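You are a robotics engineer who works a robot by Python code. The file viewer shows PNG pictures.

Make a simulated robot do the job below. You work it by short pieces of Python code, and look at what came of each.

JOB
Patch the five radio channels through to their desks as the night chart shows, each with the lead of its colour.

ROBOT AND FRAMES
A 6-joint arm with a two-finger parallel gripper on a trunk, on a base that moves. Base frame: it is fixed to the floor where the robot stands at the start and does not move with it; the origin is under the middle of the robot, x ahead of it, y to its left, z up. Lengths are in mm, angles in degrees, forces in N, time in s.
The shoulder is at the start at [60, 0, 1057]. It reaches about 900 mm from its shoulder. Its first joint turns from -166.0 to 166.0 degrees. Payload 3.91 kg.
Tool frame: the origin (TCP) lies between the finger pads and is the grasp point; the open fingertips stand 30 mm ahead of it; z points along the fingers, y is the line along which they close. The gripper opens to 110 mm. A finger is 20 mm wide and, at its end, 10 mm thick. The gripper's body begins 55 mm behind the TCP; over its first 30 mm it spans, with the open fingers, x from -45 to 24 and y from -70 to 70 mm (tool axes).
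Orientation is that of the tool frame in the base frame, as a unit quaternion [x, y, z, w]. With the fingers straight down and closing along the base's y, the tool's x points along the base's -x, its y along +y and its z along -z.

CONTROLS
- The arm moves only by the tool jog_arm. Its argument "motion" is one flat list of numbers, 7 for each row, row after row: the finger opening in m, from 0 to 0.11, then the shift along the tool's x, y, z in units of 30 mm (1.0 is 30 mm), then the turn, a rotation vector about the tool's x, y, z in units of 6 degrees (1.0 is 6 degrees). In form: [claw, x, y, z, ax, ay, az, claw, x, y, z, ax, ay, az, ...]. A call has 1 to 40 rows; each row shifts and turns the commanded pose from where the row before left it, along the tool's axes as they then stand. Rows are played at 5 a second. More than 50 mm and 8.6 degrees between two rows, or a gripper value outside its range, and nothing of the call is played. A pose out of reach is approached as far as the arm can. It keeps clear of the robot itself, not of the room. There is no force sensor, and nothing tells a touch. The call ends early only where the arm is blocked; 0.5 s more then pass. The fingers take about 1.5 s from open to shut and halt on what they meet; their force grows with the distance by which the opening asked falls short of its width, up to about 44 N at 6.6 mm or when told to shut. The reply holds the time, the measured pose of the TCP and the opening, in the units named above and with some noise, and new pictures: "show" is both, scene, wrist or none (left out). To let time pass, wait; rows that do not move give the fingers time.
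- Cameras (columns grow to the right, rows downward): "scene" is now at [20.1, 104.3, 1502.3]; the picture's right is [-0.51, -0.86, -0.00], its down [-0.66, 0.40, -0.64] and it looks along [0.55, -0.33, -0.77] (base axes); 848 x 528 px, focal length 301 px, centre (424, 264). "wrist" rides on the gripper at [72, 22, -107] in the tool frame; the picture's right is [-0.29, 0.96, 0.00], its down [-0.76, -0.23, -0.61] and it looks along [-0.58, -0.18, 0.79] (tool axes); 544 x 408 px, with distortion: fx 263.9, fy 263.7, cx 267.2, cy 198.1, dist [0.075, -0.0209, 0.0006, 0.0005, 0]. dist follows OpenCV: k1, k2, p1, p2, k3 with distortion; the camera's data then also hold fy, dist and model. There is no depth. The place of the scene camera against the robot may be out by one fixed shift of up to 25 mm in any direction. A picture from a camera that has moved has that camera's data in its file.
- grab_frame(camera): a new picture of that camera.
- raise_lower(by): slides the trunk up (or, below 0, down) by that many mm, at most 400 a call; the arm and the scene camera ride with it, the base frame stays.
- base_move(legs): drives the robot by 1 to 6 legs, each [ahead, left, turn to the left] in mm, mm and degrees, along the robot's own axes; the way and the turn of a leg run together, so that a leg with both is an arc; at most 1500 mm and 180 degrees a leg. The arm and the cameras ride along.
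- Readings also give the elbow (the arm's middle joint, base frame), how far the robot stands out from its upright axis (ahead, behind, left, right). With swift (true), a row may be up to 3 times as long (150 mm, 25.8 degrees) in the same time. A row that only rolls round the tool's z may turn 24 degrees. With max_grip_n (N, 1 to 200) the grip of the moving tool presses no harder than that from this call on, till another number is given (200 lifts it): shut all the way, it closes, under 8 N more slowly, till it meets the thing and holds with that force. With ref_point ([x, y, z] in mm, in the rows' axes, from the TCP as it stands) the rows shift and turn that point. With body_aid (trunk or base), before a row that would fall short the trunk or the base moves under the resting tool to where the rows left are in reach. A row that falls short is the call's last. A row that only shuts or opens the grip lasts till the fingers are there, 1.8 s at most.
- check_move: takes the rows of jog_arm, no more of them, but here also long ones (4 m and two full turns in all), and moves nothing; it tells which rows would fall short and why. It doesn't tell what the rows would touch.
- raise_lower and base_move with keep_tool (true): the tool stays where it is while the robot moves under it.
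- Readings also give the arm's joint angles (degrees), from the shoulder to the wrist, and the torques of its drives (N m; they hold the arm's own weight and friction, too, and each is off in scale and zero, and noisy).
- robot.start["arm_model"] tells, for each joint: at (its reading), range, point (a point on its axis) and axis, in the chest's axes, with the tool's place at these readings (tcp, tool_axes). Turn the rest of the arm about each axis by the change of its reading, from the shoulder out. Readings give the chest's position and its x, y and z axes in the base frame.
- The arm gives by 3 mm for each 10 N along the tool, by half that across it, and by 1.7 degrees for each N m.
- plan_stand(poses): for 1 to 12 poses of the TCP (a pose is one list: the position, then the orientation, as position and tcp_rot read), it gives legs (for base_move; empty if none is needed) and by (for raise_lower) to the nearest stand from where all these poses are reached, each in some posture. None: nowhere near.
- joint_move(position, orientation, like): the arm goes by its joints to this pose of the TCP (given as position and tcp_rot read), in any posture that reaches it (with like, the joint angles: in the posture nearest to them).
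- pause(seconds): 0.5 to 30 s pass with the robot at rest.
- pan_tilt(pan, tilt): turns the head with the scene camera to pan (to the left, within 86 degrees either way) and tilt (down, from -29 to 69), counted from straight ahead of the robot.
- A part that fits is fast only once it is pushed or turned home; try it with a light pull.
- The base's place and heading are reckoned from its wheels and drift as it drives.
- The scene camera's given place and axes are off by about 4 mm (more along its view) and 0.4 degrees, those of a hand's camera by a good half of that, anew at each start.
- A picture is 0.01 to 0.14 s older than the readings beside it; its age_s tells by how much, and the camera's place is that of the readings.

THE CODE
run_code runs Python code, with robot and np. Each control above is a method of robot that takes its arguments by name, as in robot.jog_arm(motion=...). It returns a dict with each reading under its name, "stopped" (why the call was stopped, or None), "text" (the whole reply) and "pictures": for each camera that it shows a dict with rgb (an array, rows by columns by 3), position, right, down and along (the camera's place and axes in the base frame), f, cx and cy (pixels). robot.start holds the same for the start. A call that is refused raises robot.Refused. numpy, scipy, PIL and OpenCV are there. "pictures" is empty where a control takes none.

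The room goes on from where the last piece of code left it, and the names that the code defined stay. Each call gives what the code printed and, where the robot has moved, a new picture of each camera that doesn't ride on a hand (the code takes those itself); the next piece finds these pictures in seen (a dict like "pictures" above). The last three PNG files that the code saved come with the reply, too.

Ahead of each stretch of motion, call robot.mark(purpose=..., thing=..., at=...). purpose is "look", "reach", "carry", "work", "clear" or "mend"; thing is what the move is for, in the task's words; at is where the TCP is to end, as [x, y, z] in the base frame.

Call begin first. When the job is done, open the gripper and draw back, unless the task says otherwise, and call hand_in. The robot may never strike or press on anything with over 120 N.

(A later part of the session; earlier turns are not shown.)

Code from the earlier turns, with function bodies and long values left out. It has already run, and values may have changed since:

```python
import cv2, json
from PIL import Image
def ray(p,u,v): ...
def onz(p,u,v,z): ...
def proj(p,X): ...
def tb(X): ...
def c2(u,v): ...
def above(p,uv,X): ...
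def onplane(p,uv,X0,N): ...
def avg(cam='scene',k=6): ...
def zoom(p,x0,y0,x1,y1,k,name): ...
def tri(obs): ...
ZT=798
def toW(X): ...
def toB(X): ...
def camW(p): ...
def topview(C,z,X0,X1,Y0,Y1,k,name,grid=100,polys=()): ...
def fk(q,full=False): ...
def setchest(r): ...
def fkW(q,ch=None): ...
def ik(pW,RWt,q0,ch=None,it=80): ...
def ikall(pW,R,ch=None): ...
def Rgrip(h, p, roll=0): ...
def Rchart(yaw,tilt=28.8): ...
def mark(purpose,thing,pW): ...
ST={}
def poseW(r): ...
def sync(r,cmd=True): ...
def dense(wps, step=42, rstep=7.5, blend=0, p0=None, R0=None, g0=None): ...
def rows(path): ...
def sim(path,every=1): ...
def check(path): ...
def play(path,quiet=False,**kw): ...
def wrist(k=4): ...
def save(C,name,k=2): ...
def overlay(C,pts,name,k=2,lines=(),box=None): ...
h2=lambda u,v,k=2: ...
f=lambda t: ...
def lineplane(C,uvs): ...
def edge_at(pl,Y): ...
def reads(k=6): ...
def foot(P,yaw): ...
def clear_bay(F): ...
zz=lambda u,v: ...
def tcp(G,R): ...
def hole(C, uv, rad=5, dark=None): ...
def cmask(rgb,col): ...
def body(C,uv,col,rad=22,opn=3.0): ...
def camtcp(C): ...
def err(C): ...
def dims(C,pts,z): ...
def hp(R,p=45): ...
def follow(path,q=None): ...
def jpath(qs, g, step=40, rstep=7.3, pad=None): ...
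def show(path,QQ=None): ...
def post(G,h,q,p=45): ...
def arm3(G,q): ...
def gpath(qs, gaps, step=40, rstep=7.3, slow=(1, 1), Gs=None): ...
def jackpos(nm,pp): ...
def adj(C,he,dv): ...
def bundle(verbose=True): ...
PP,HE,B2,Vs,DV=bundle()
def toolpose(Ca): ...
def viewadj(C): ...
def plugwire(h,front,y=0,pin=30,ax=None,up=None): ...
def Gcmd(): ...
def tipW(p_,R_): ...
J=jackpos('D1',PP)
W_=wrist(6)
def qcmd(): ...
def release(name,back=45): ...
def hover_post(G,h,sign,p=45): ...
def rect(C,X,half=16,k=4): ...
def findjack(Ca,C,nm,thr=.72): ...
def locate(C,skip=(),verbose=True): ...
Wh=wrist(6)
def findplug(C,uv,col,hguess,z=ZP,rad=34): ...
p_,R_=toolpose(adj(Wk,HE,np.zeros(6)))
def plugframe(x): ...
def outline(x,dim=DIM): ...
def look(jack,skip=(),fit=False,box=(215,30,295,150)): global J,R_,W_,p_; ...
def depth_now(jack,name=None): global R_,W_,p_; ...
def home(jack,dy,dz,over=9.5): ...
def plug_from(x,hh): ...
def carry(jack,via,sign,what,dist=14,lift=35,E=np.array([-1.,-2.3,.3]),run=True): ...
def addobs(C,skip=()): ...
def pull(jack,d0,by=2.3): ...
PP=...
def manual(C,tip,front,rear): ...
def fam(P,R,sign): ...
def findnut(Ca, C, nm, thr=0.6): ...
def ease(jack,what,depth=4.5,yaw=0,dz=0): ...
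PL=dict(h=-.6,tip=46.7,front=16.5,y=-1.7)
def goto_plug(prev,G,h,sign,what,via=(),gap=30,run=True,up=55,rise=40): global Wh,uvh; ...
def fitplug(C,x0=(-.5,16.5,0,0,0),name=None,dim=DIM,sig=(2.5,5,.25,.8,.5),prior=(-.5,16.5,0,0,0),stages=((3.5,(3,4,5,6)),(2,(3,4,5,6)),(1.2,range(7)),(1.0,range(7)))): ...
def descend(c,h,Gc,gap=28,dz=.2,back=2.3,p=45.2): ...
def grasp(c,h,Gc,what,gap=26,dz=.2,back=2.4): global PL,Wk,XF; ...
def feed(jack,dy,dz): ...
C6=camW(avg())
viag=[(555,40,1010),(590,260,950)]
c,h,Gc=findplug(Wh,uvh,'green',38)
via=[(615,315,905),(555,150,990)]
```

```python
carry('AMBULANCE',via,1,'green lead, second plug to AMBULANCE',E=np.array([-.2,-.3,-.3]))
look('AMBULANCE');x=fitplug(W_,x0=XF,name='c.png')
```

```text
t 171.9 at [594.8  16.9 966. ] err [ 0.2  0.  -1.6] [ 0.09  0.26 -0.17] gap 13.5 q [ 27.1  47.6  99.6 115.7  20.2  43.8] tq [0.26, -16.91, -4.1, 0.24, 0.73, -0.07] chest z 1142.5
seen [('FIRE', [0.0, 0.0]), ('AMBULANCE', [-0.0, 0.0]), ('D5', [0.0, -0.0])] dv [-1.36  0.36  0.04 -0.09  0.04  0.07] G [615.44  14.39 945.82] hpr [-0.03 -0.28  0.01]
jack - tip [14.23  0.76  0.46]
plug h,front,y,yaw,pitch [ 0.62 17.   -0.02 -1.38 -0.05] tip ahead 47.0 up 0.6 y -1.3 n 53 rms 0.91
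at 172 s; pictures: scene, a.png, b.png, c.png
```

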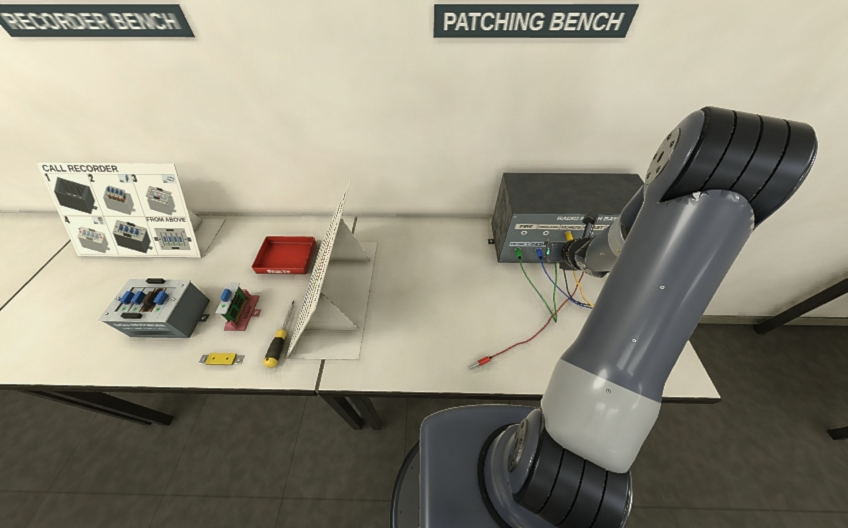

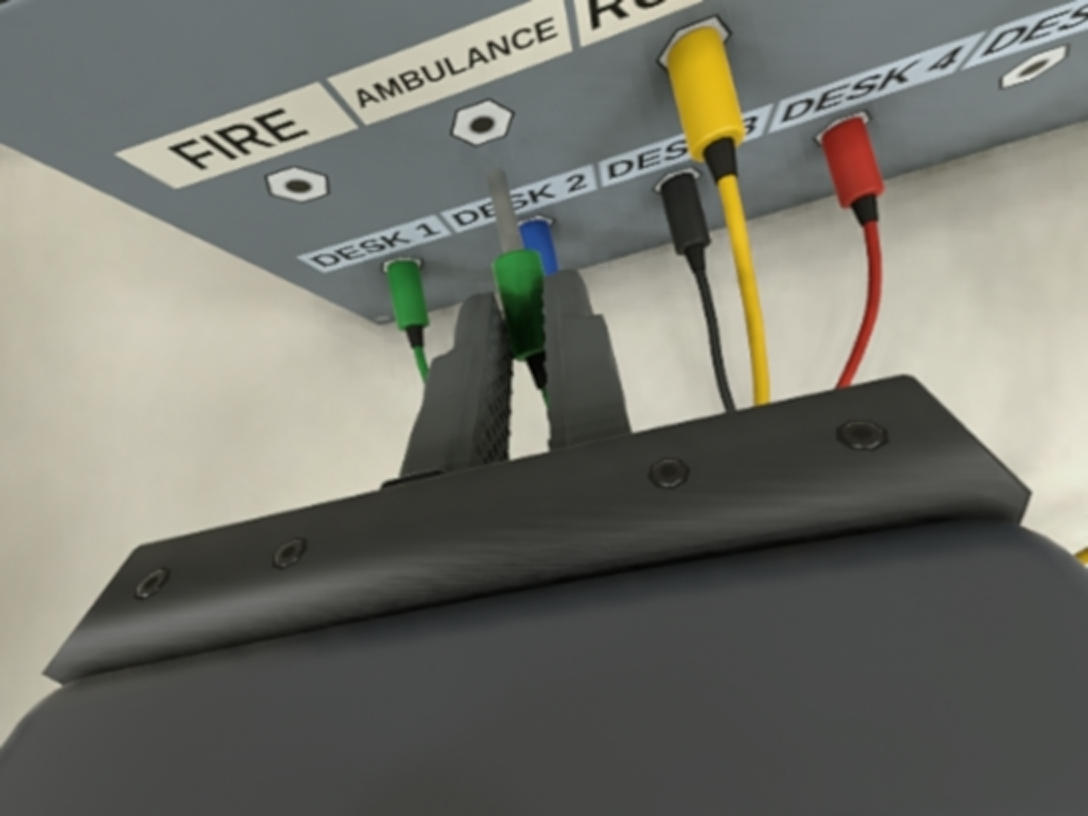

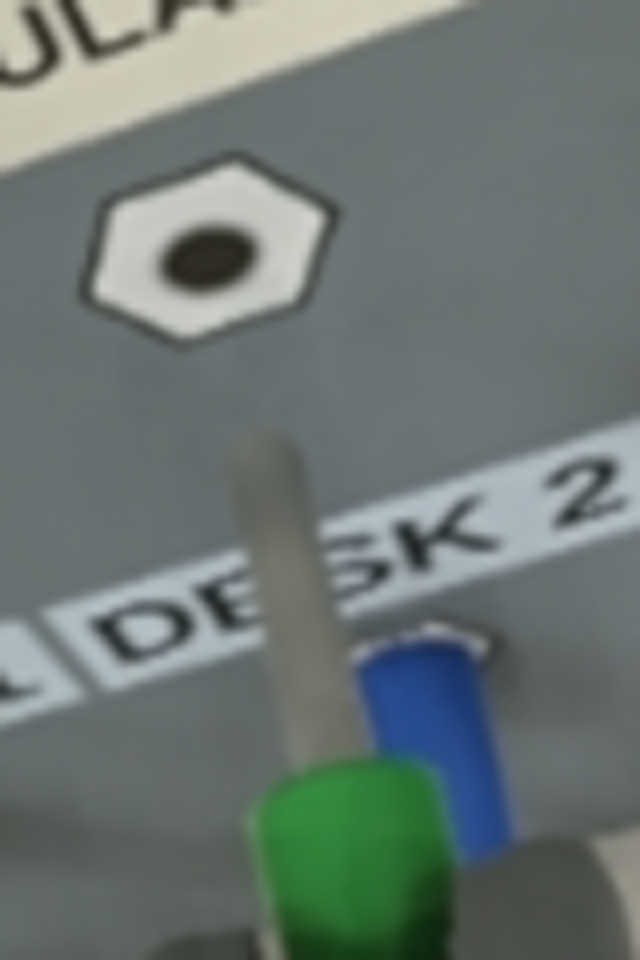

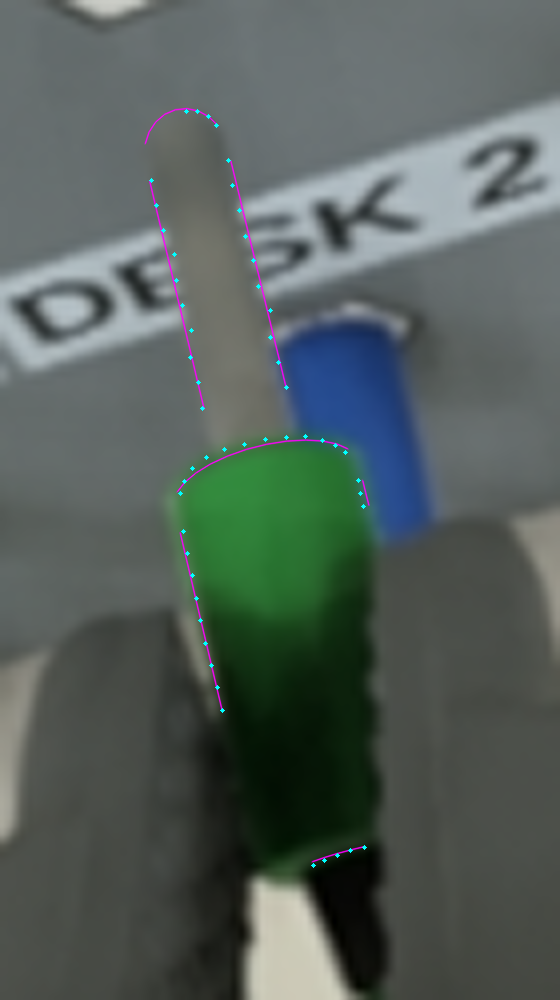

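```python
PL['y']=-1.5
ease('AMBULANCE','green lead, second plug into AMBULANCE',yaw=-1.1)
```

```text
t 173.1 at [613.8  18.3 967.5] err [ 0.4 -0.7 -0.5] [0.07 0.2  0.04] gap 13.5 q [ 25.5  48.6  96.6 114.6  18.   47.3] tq [-0.38, -17.33, -4.29, 0.28, 0.64, -0.06] chest z 1142.6
seen [('FIRE', [0.0, 0.0]), ('D5', [0.0, -0.0])] dv [-1.25 -0.36 -0.08 -0.07  0.05  0.03] G [633.88  15.74 946.93] hpr [-1.01 -0.25  0.01]
jack - tip [-4.23  0.21 -0.67]
at 173 s; pictures: scene, a.png, b.png
```

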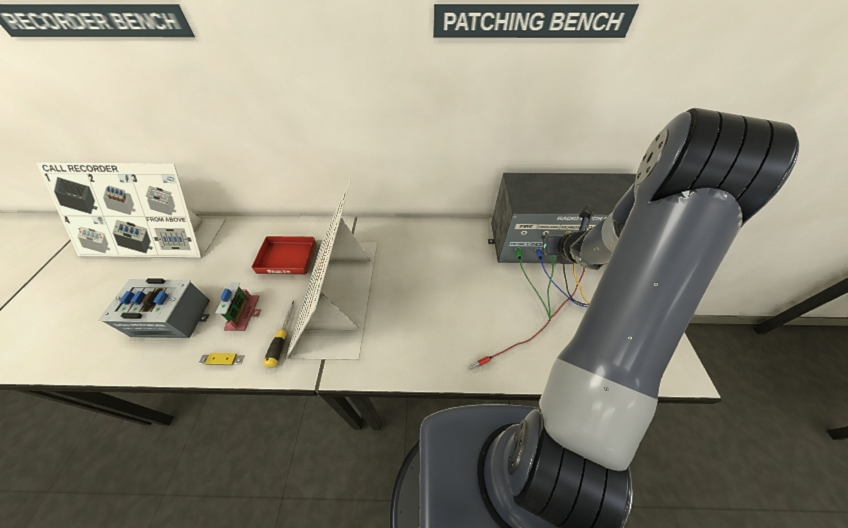

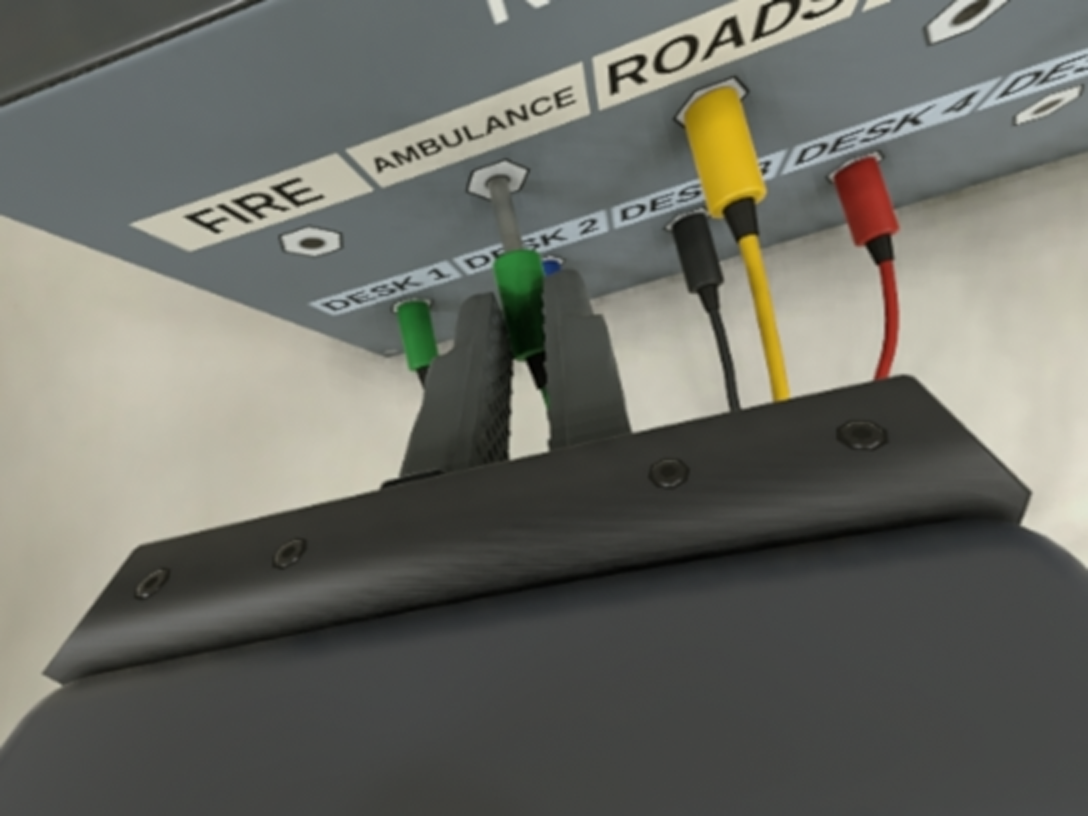

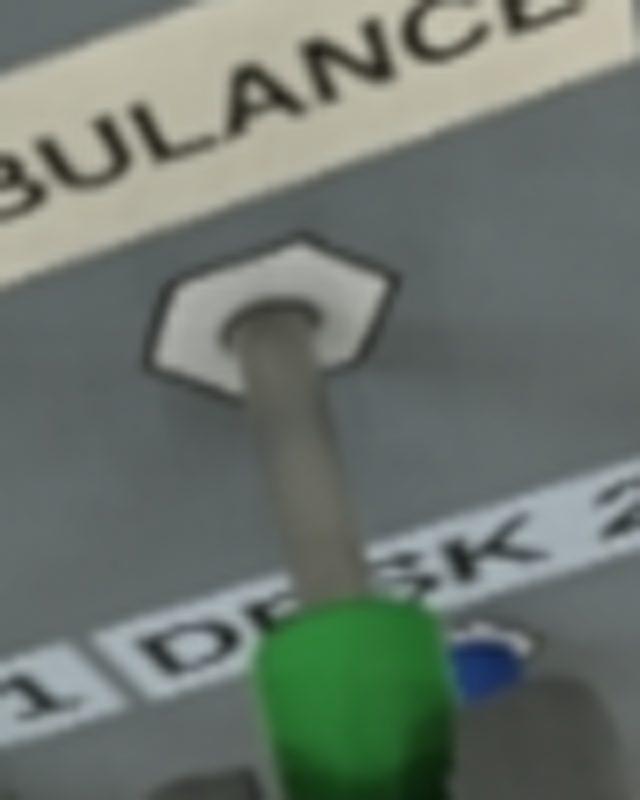

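```python
d=home('AMBULANCE',.2,-.1,over=13)
if d[0]<-29.4: print(pull('AMBULANCE',d))
C6=camW(avg());topview(C6,ZT+8,230,800,-420,620,1.3,'c.png')
```

```text
t 175.3 at [639.6  18.9 967.4] err [-12.7  -0.2  -0.3] [-0.1   1.09 -0.05] gap 13.4 q [ 23.8  51.   91.1 106.8  15.7  56.8] tq [-5.05, -20.44, -12.6, 0.99, 2.33, -0.05] chest z 1144.5
pressed: jack - tip [-30.4   -0.3    0.25] [('FIRE', [162.8, 158.9]), ('COAST', [503.7, 50.2])]
t 176.4 at [639.4  18.9 967.2] err [ 2.1 -0.3 -0.7] [-0.09 -0.14 -0.  ] gap 13.4 q [ 24.1  50.6  92.1 110.2  16.3  53.1] tq [0.6, -17.8, -3.4, 0.14, 0.45, 0.0] chest z 1143.8
pulled: jack - tip [-30.36  -0.38  -0.02]
True
at 176 s; pictures: scene, a.png, b.png, c.png
```

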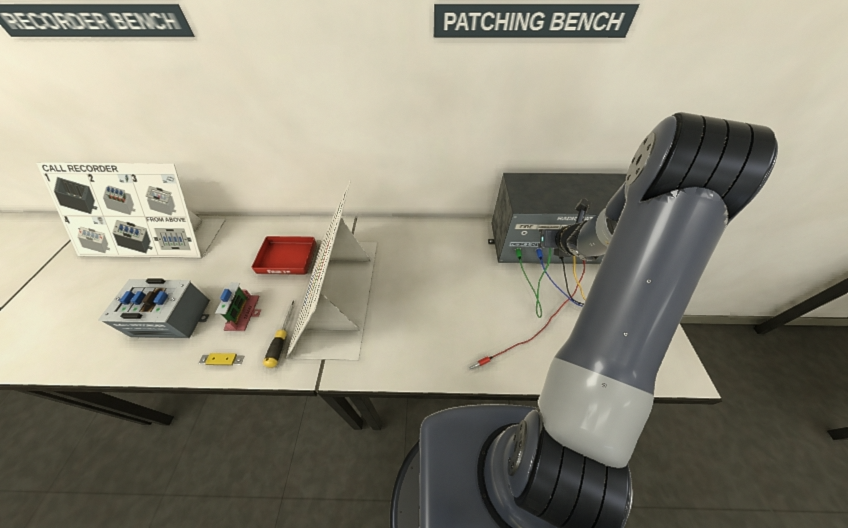

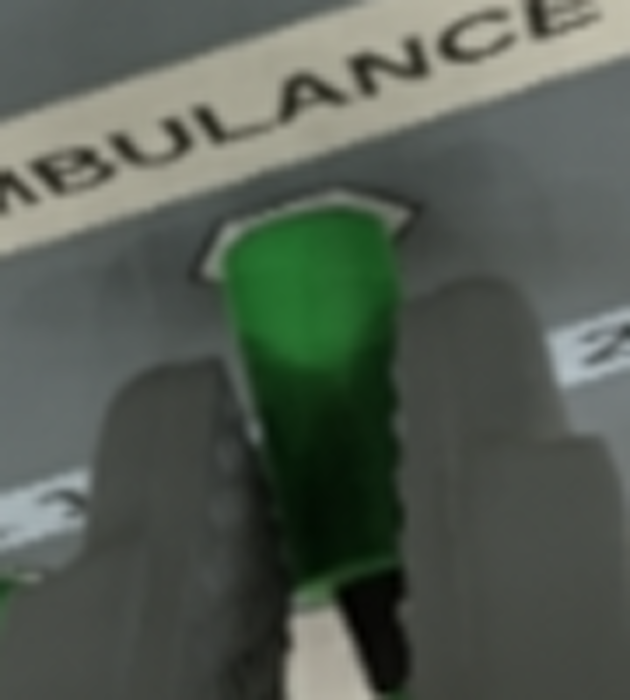

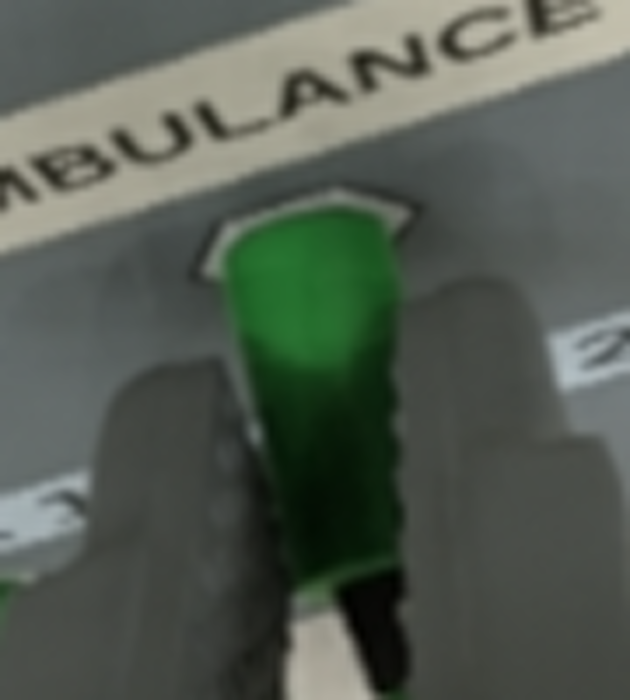

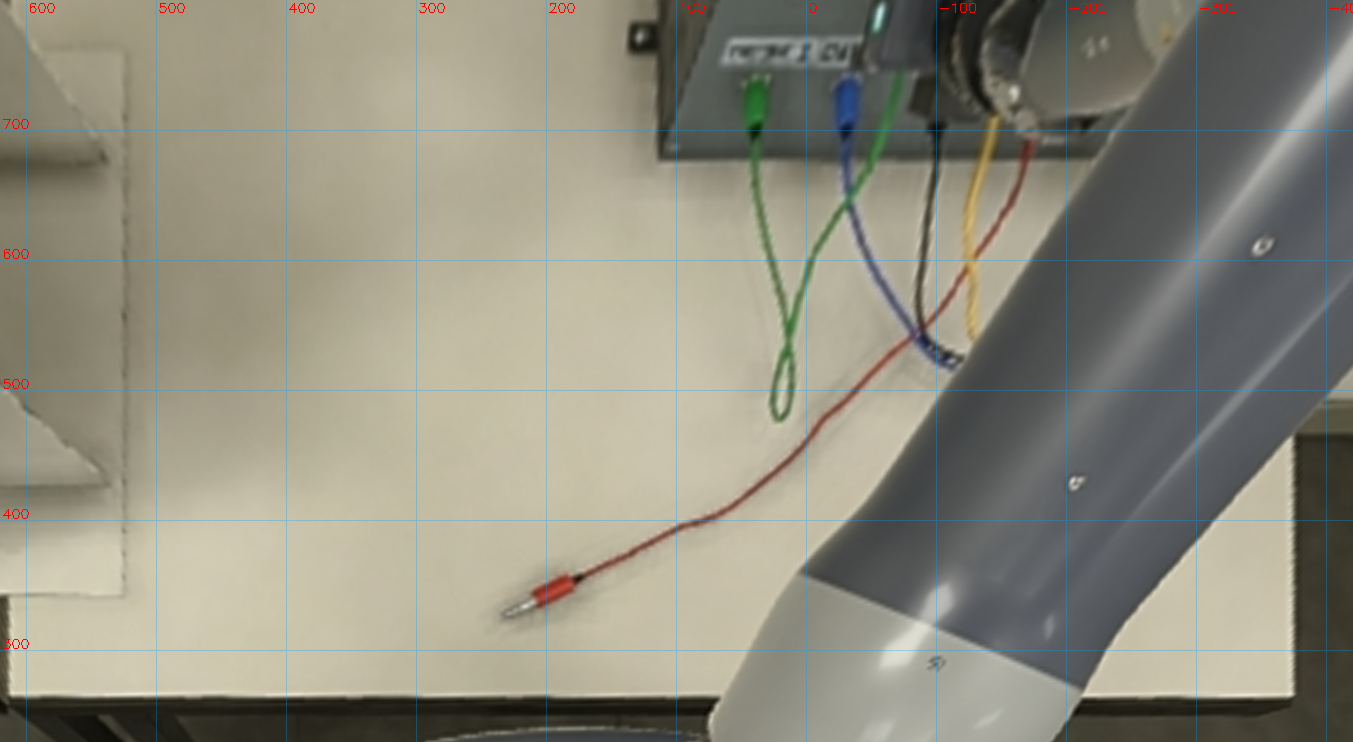

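```python
goto_plug('green lead, second plug',(346,214,810),117,0,'red lead, second plug',rise=20)
c,h,Gc=findplug(Wh,uvh,'red',117)
```

```text
t 181.8 at [359.3 187.7 886.8] err [-0.  -0.3  0.6] [-0.17  0.01 -0.05] gap 30.4 q [ 22.9  58.1 104.4  32.7  58.9  13.5] tq [0.43, -15.95, -1.16, 0.21, 0.86, -0.12] chest z 1142.4
[554.9  325.87]
red centre [343.65 213.92] size [13.82 30.59] heading 116.7 G cam [350.69 204.81 865.6 ] G read [349.64 206.5  865.53] G cmd [349.63 206.85 865.01]
at 182 s; pictures: scene, a.png
```

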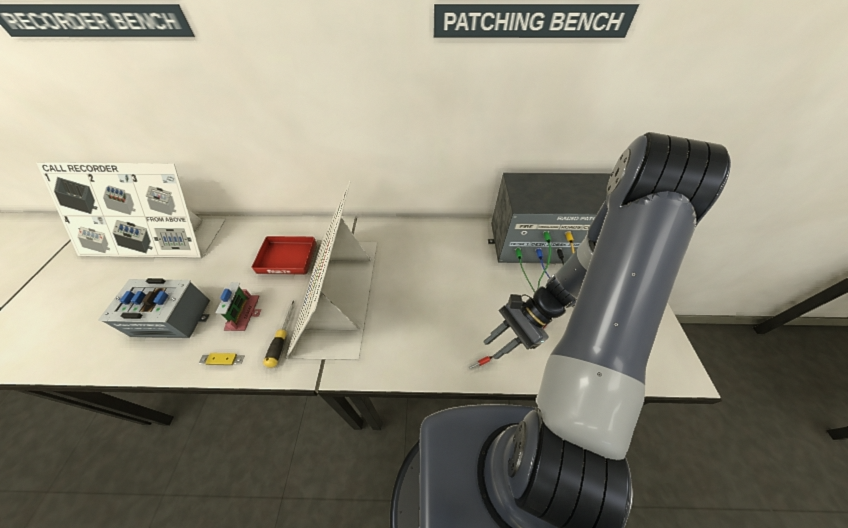

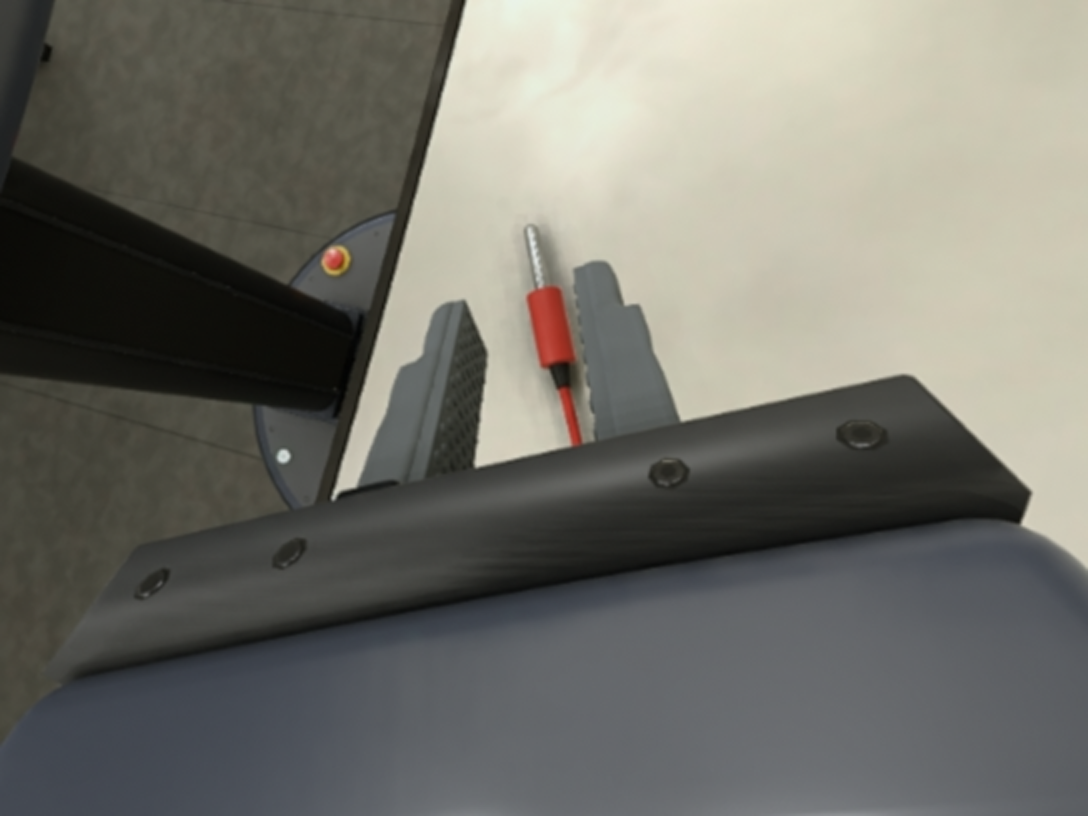

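```python
grasp(c,h,Gc,'red lead, second plug',dz=.6)
via=[(390,170,925),(480,110,990)]
carry('FIRE',via,1,'red lead, second plug to FIRE',E=np.array([-.2,-1.3,-.3]),run=False)
```

```text
t 183.7 at [352.7 194.8 829.6] err [-0.5 -0.2 -1. ] [-0.03 -0.14 -0.01] gap 13.2 q [ 22.4  67.4 102.3  36.5  52.8   8.4] tq [0.05, -17.33, -0.34, 0.06, 0.84, 0.01] chest z 1142.3
G z cam, read, cmd [809.06 808.28 809.33] [116.58  -0.31   0.27]
plug h,front,y,yaw,pitch [ 1.85 14.63 -0.02 -0.09 -0.34] tip ahead 44.6 up 1.5 y -0.1 n 54 rms 0.49
{'h': 0.7932214929985179, 'tip': 45.2921932867669, 'front': 15.0921932867669, 'y': -0.5172483145039657}
0 G [344. 214. 827.] hpr [117.   0.  -0.] [ 22.  64. 104.  35.  55.  10.]
1 G [349. 212. 862.] hpr [114.  -1.   1.] [ 23.  57. 107.  36.  56.  12.]
2 G [355. 207. 879.] hpr [107.  -2.   2.] [ 25.  53. 110.  40.  54.  13.]
3 G [360. 201. 889.] hpr [100.  -3.   2.] [ 28.  51. 113.  44.  53.  14.]
4 G [366. 195. 897.] hpr [93. -3.  3.] [ 30.  49. 115.  48.  52.  14.]
5 G [371. 188. 904.] hpr [86. -3.  3.] [ 33.  47. 117.  53.  50.  14.]
6 G [378. 181. 911.] hpr [78. -4.  3.] [ 34.  45. 119.  58.  48.  15.]
7 G [386. 173. 920.] hpr [71. -4.  4.] [ 36.  43. 121.  63.  46.  15.]
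8 G [396. 165. 932.] hpr [64. -5.  5.] [ 36.  40. 123.  69.  44.  16.]
9 G [408. 155. 947.] hpr [57. -5.  7.] [ 36.  36. 125.  74.  42.  17.]
10 G [423. 143. 961.] hpr [50. -4.  9.] [ 36.  33. 126.  81.  40.  18.]
11 G [440. 132. 975.] hpr [43. -4. 11.] [ 35.  31. 127.  88.  38.  19.]
12 G [459. 120. 986.] hpr [36. -2. 12.] [ 33.  29. 126.  95.  35.  20.]
13 G [480. 110. 990.] hpr [29. -1. 11.] [ 31.  30. 125. 103.  33.  21.]
14 G [500. 102. 987.] hpr [22. -0.  9.] [ 29.  31. 123. 112.  30.  22.]
15 G [517.  95. 981.] hpr [15.  0.  6.] [ 27.  33. 121. 120.  28.  22.]
16 G [538.  89. 973.] hpr [8. 0. 4.] [ 24.  36. 118. 129.  26.  23.]
17 G [567.  83. 961.] hpr [2. 0. 1.] [ 21.  40. 114. 137.  22.  24.]
18 G [601.  82. 950.] hpr [-0. -0. -0.] [ 19.  44. 107. 139.  19.  27.]
19 G [619.  82. 945.] hpr [0. 0. 0.] [ 18.  46. 104. 138.  18.  28.]
every row is in reach
at 184 s; pictures: scene, a.png, b.png
```

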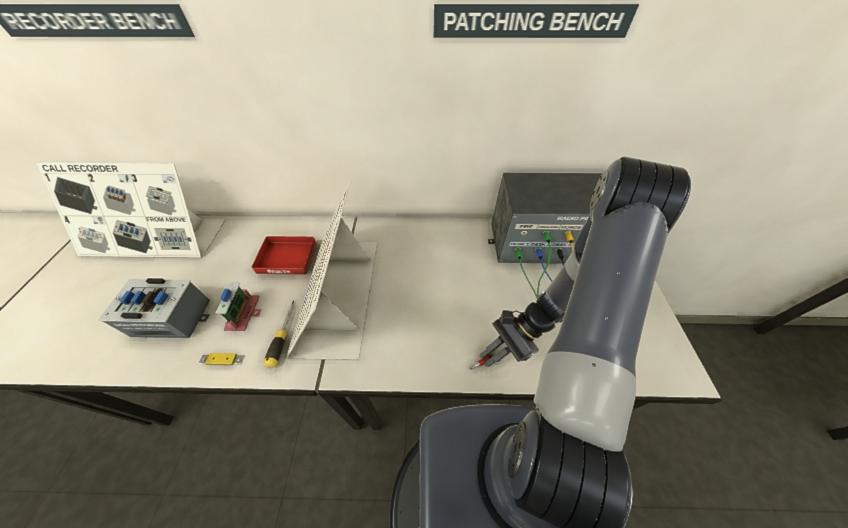

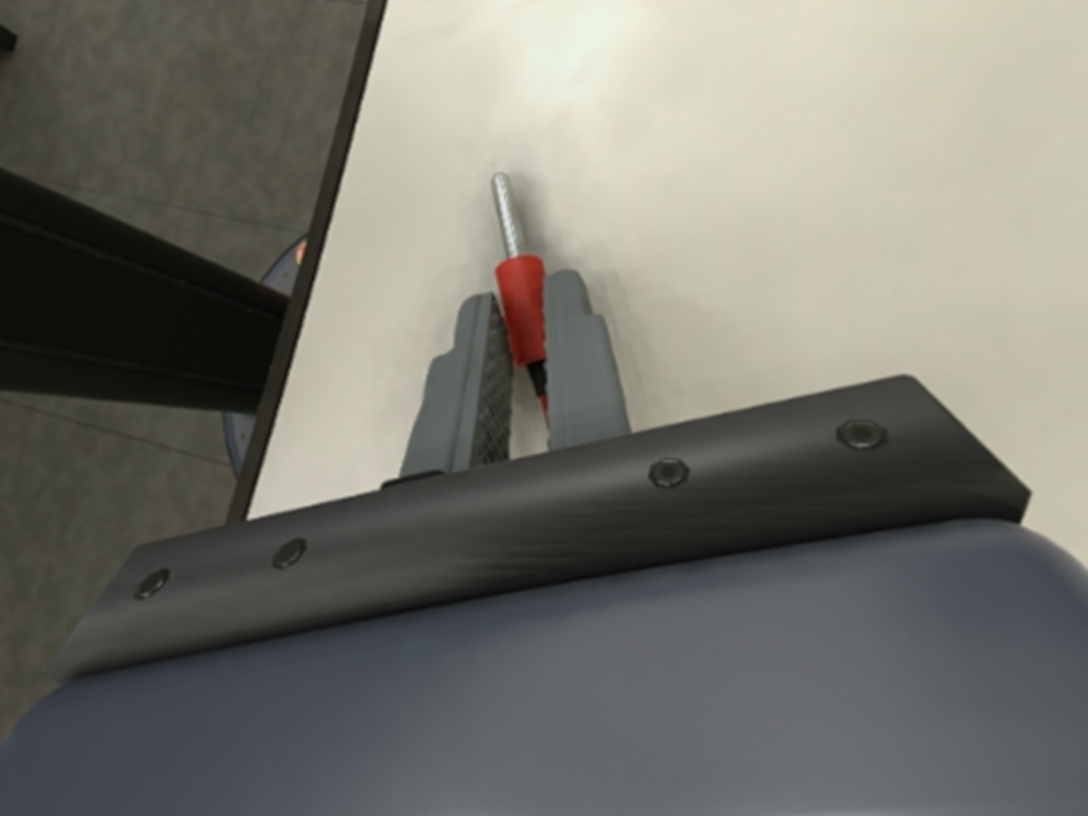

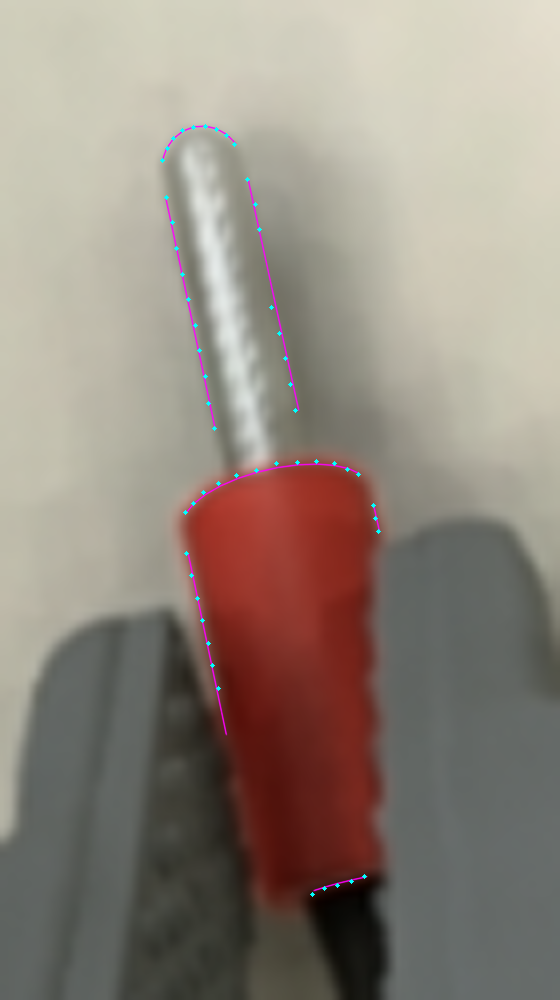

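```python
carry('FIRE',via,1,'red lead, second plug to FIRE',E=np.array([-.2,-.8,-.5]))
look('FIRE');x=fitplug(W_,x0=XF)
Ca=adj(W_,HE,np.zeros(6))
ims=[rect(Ca,jackpos(nm,PP),20,4)[0] for nm in ('FIRE','AMBULANCE','D2','D3')]
Image.fromarray(cv2.resize(np.hstack(ims),None,fx=3,fy=3,interpolation=cv2.INTER_CUBIC)).save('c.png')
```

```text
t 188.2 at [596.4  80.5 964.3] err [-1.1 -0.6 -2. ] [-0.37 -0.29 -0.2 ] gap 13.2 q [ 18.2  46.4 104.3 140.6  18.8  25.6] tq [-0.9, -17.3, -3.36, 0.17, 0.79, -0.11] chest z 1142.4
seen [('FIRE', [0.0, 0.0])] dv [-0.92 -0.93 -0.82 -0.04  0.06 -0.02] G [616.97  79.8  943.32] hpr [-0.1   0.11  0.38]
jack - tip [15.57  0.06  1.19]
plug h,front,y,yaw,pitch [ 1.45 14.84  0.03 -0.65 -0.04] tip ahead 44.8 up 1.4 y -0.6 n 54 rms 0.73
at 188 s; pictures: scene, a.png, b.png, c.png
```

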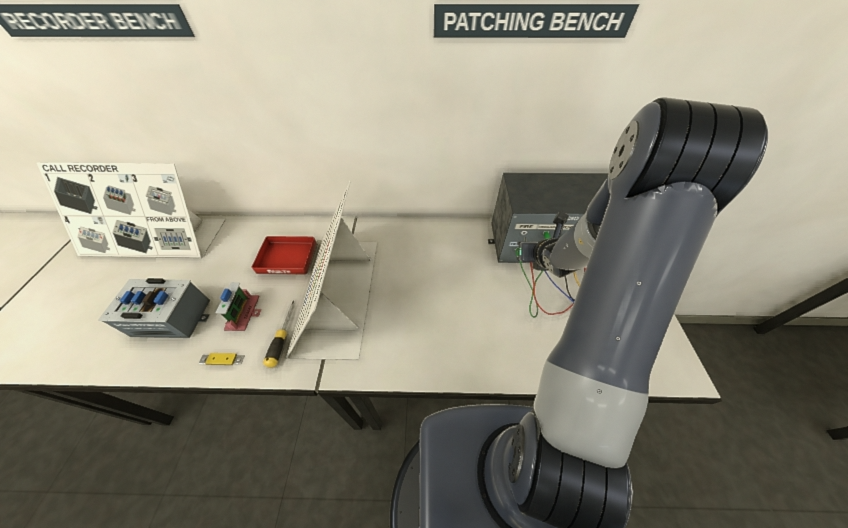

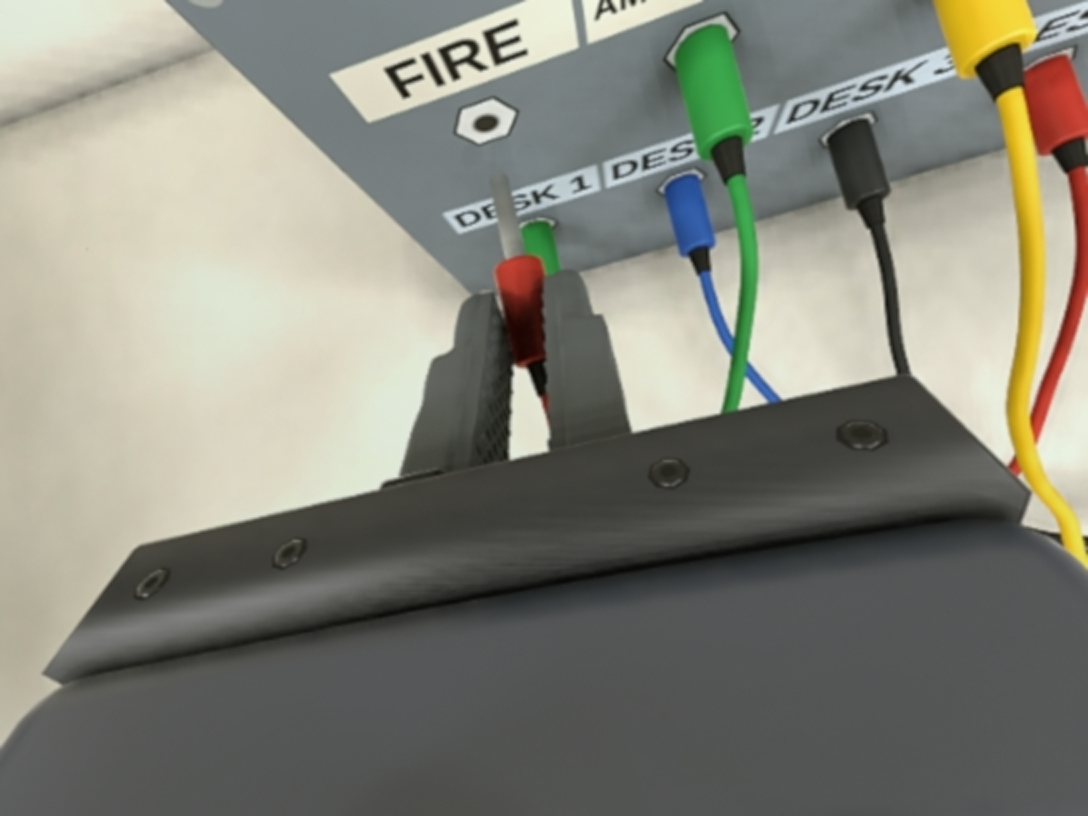

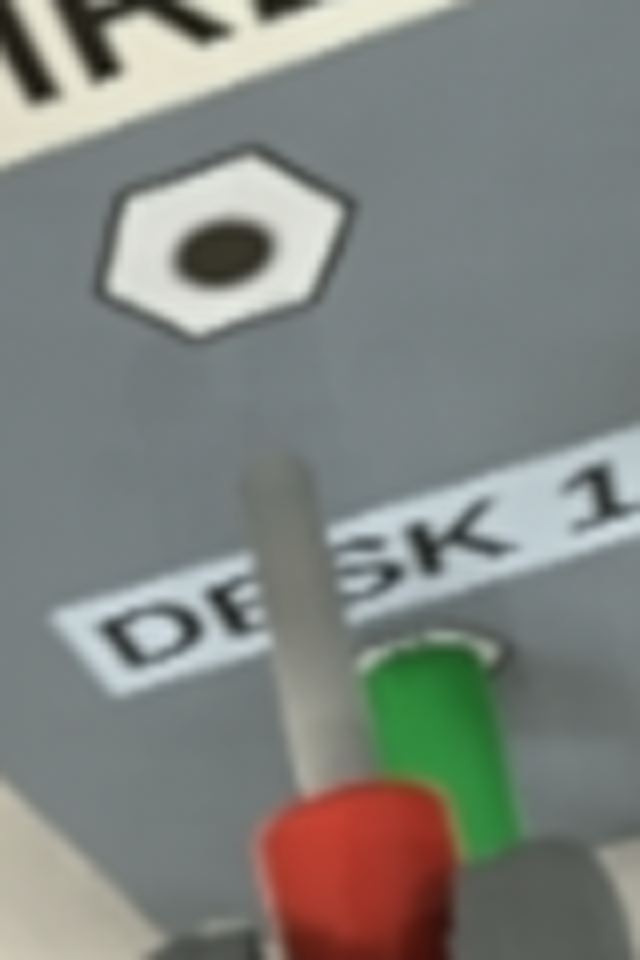

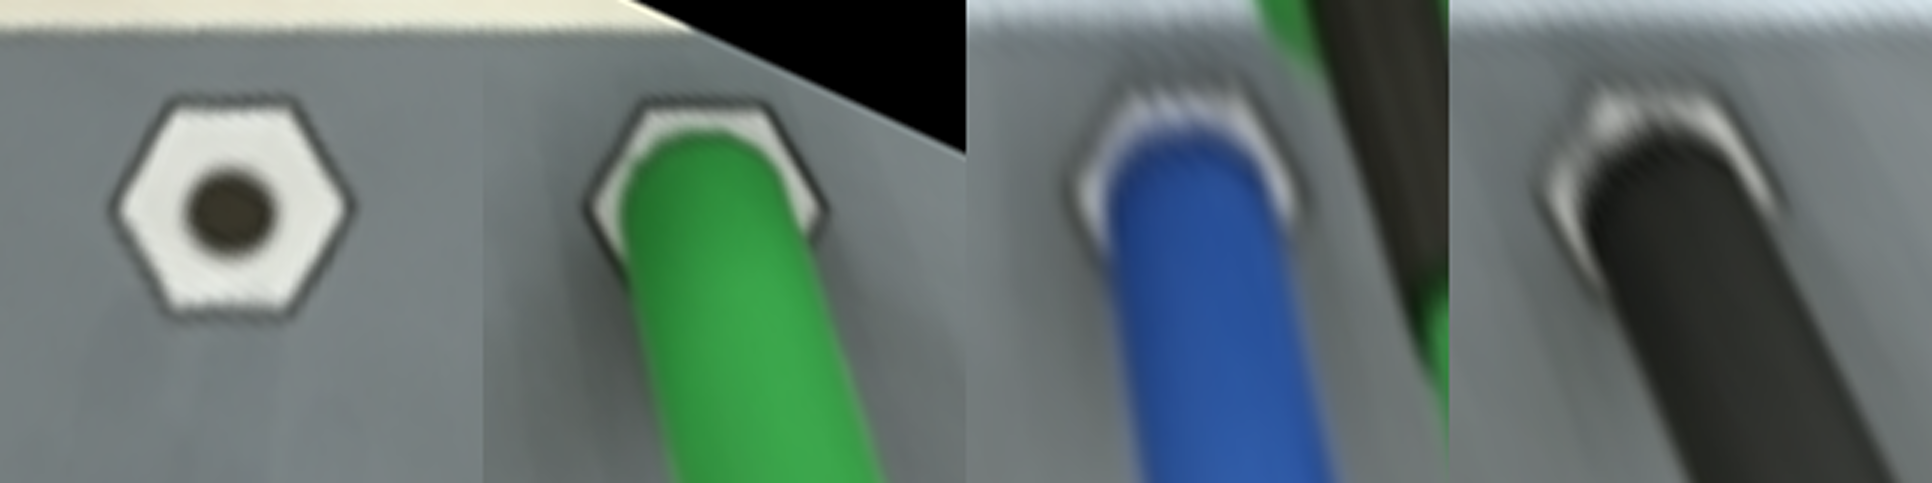

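```python
PL['y']=-.8
ease('FIRE','red lead, second plug into FIRE',yaw=-.4,dz=-.2)
```

```text
t 189.5 at [618.5  81.1 966.2] err [ 0.9 -0.3 -1.1] [ 0.23 -0.34 -0.06] gap 13.2 q [ 17.2  47.6 100.3 136.5  16.4  31.3] tq [0.18, -16.12, -3.84, 0.3, 0.51, -0.05] chest z 1142.4
seen [] dv [0. 0. 0. 0. 0. 0.] G [639.18  79.1  946.  ] hpr [-0.47  0.12 -0.22]
jack - tip [-6.65  0.78 -1.49]
at 190 s; pictures: scene, a.png, b.png
```

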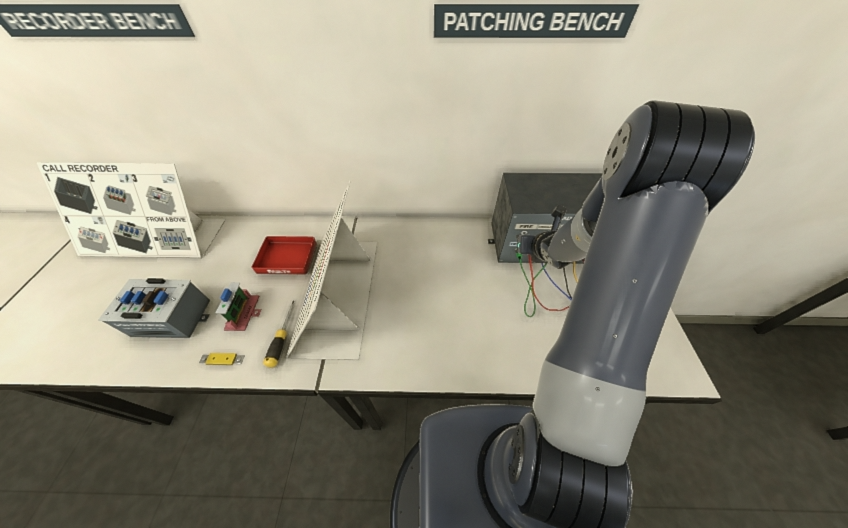

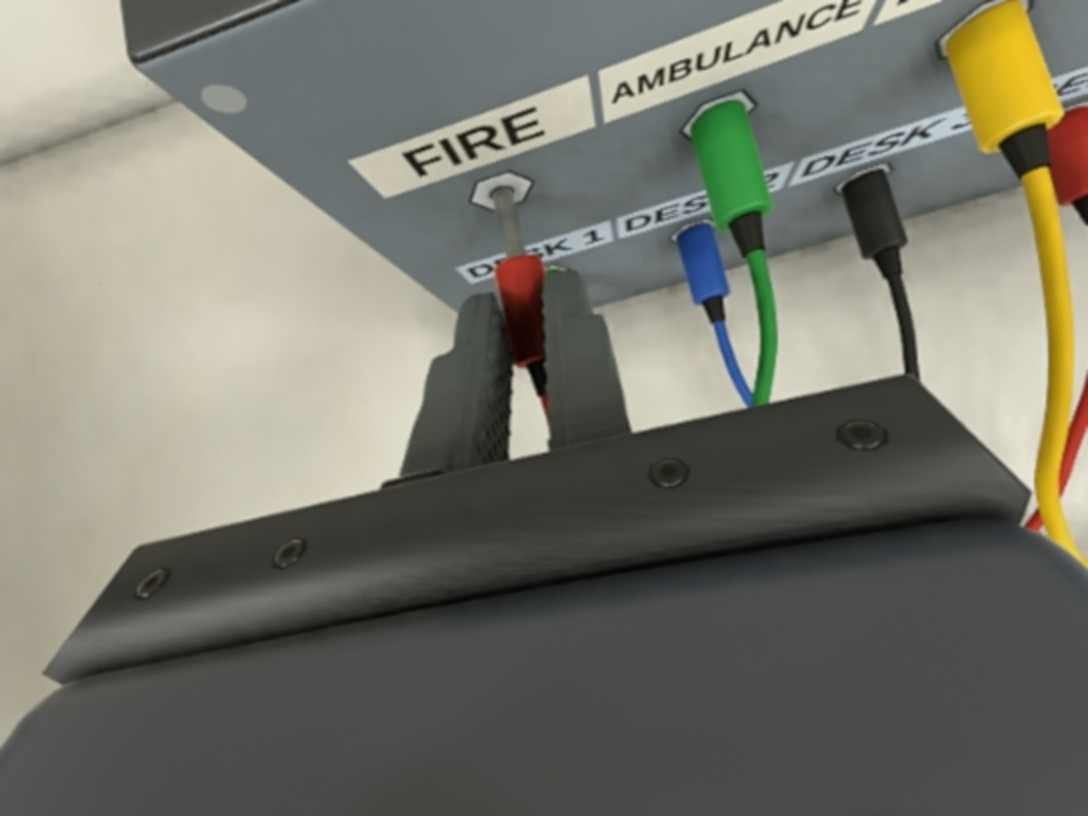

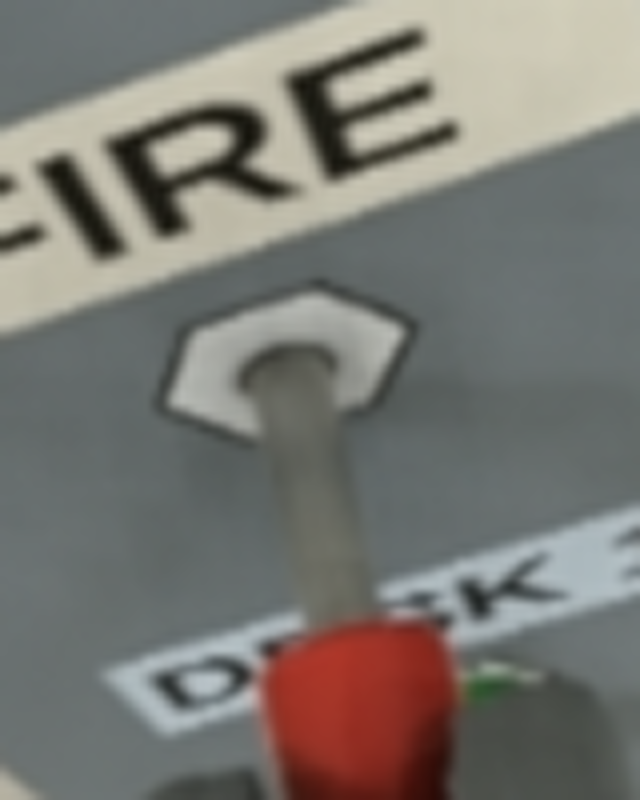

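```python
print(J-tipW(p_,R_))
mark('work','red lead into FIRE',ST['p']+[24,0,0])
d=home('FIRE',.2,-.2,over=14)
save(W_,'b.png')
```

```text
[-6.65  0.78 -1.49]
t 191.5 at [642.5  80.5 966.8] err [-12.6  -1.   -0.1] [-0.07  0.99  0.04] gap 13.2 q [ 16.2  49.7  94.8 128.1  13.1  40.5] tq [-1.43, -18.72, -14.1, 0.77, 2.38, -0.11] chest z 1144.1
pressed: jack - tip [-31.54  -1.32  -0.4 ] []
at 192 s; pictures: scene, a.png, b.png
```

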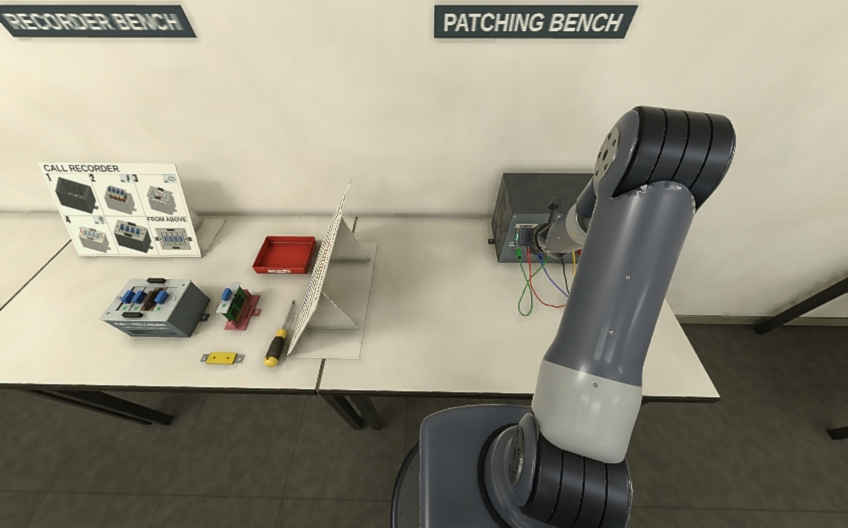

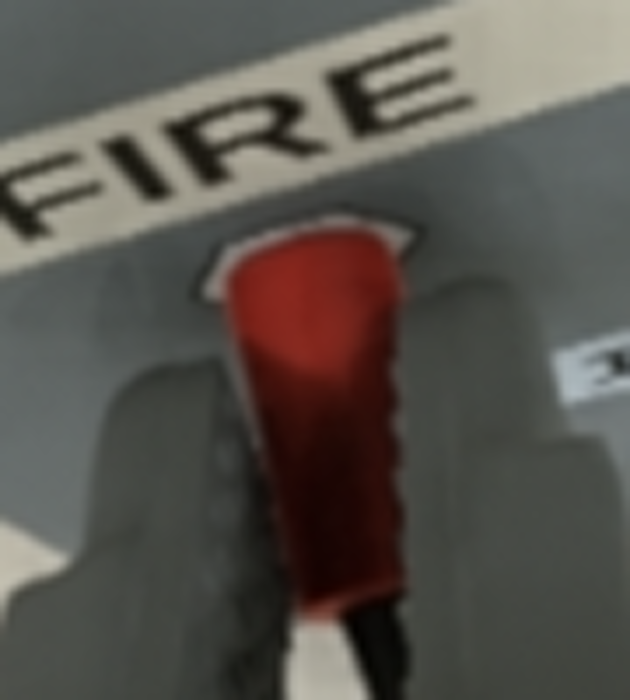

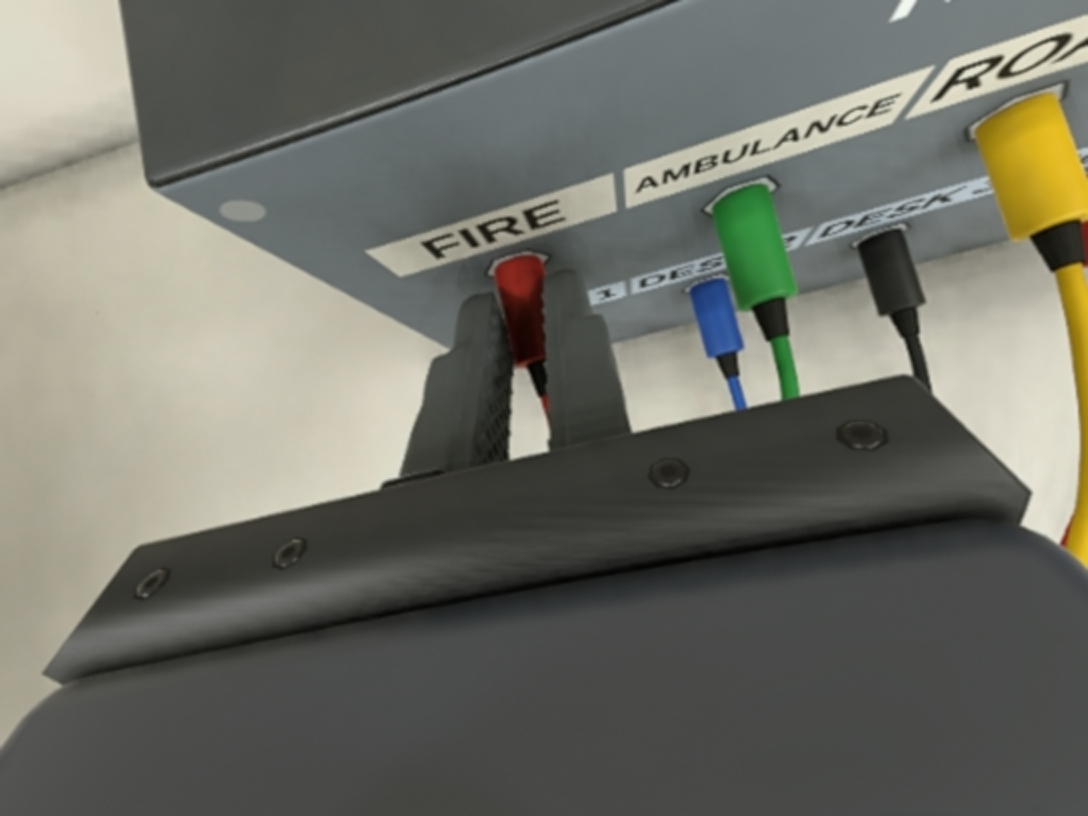

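```python
Wa=W_
ok=pull('FIRE',d,by=2.0);print(ok)
A=np.hstack([np.array(Image.open('a.png').convert('RGB')),np.array(Image.open('b.png').convert('RGB'))]);Image.fromarray(A).save('c.png')
```

```text
t 192.4 at [642.2  80.4 966.5] err [ 2.9 -1.1 -0.6] [-0.11 -0.33  0.19] gap 13.2 q [ 16.4  49.3  95.9 131.2  14.3  37. ] tq [2.07, -16.24, -2.43, 0.04, -0.32, 0.03] chest z 1143.0
pulled: jack - tip [-31.27   0.81  -0.32]
True
at 192 s; pictures: scene, b.png, c.png
```

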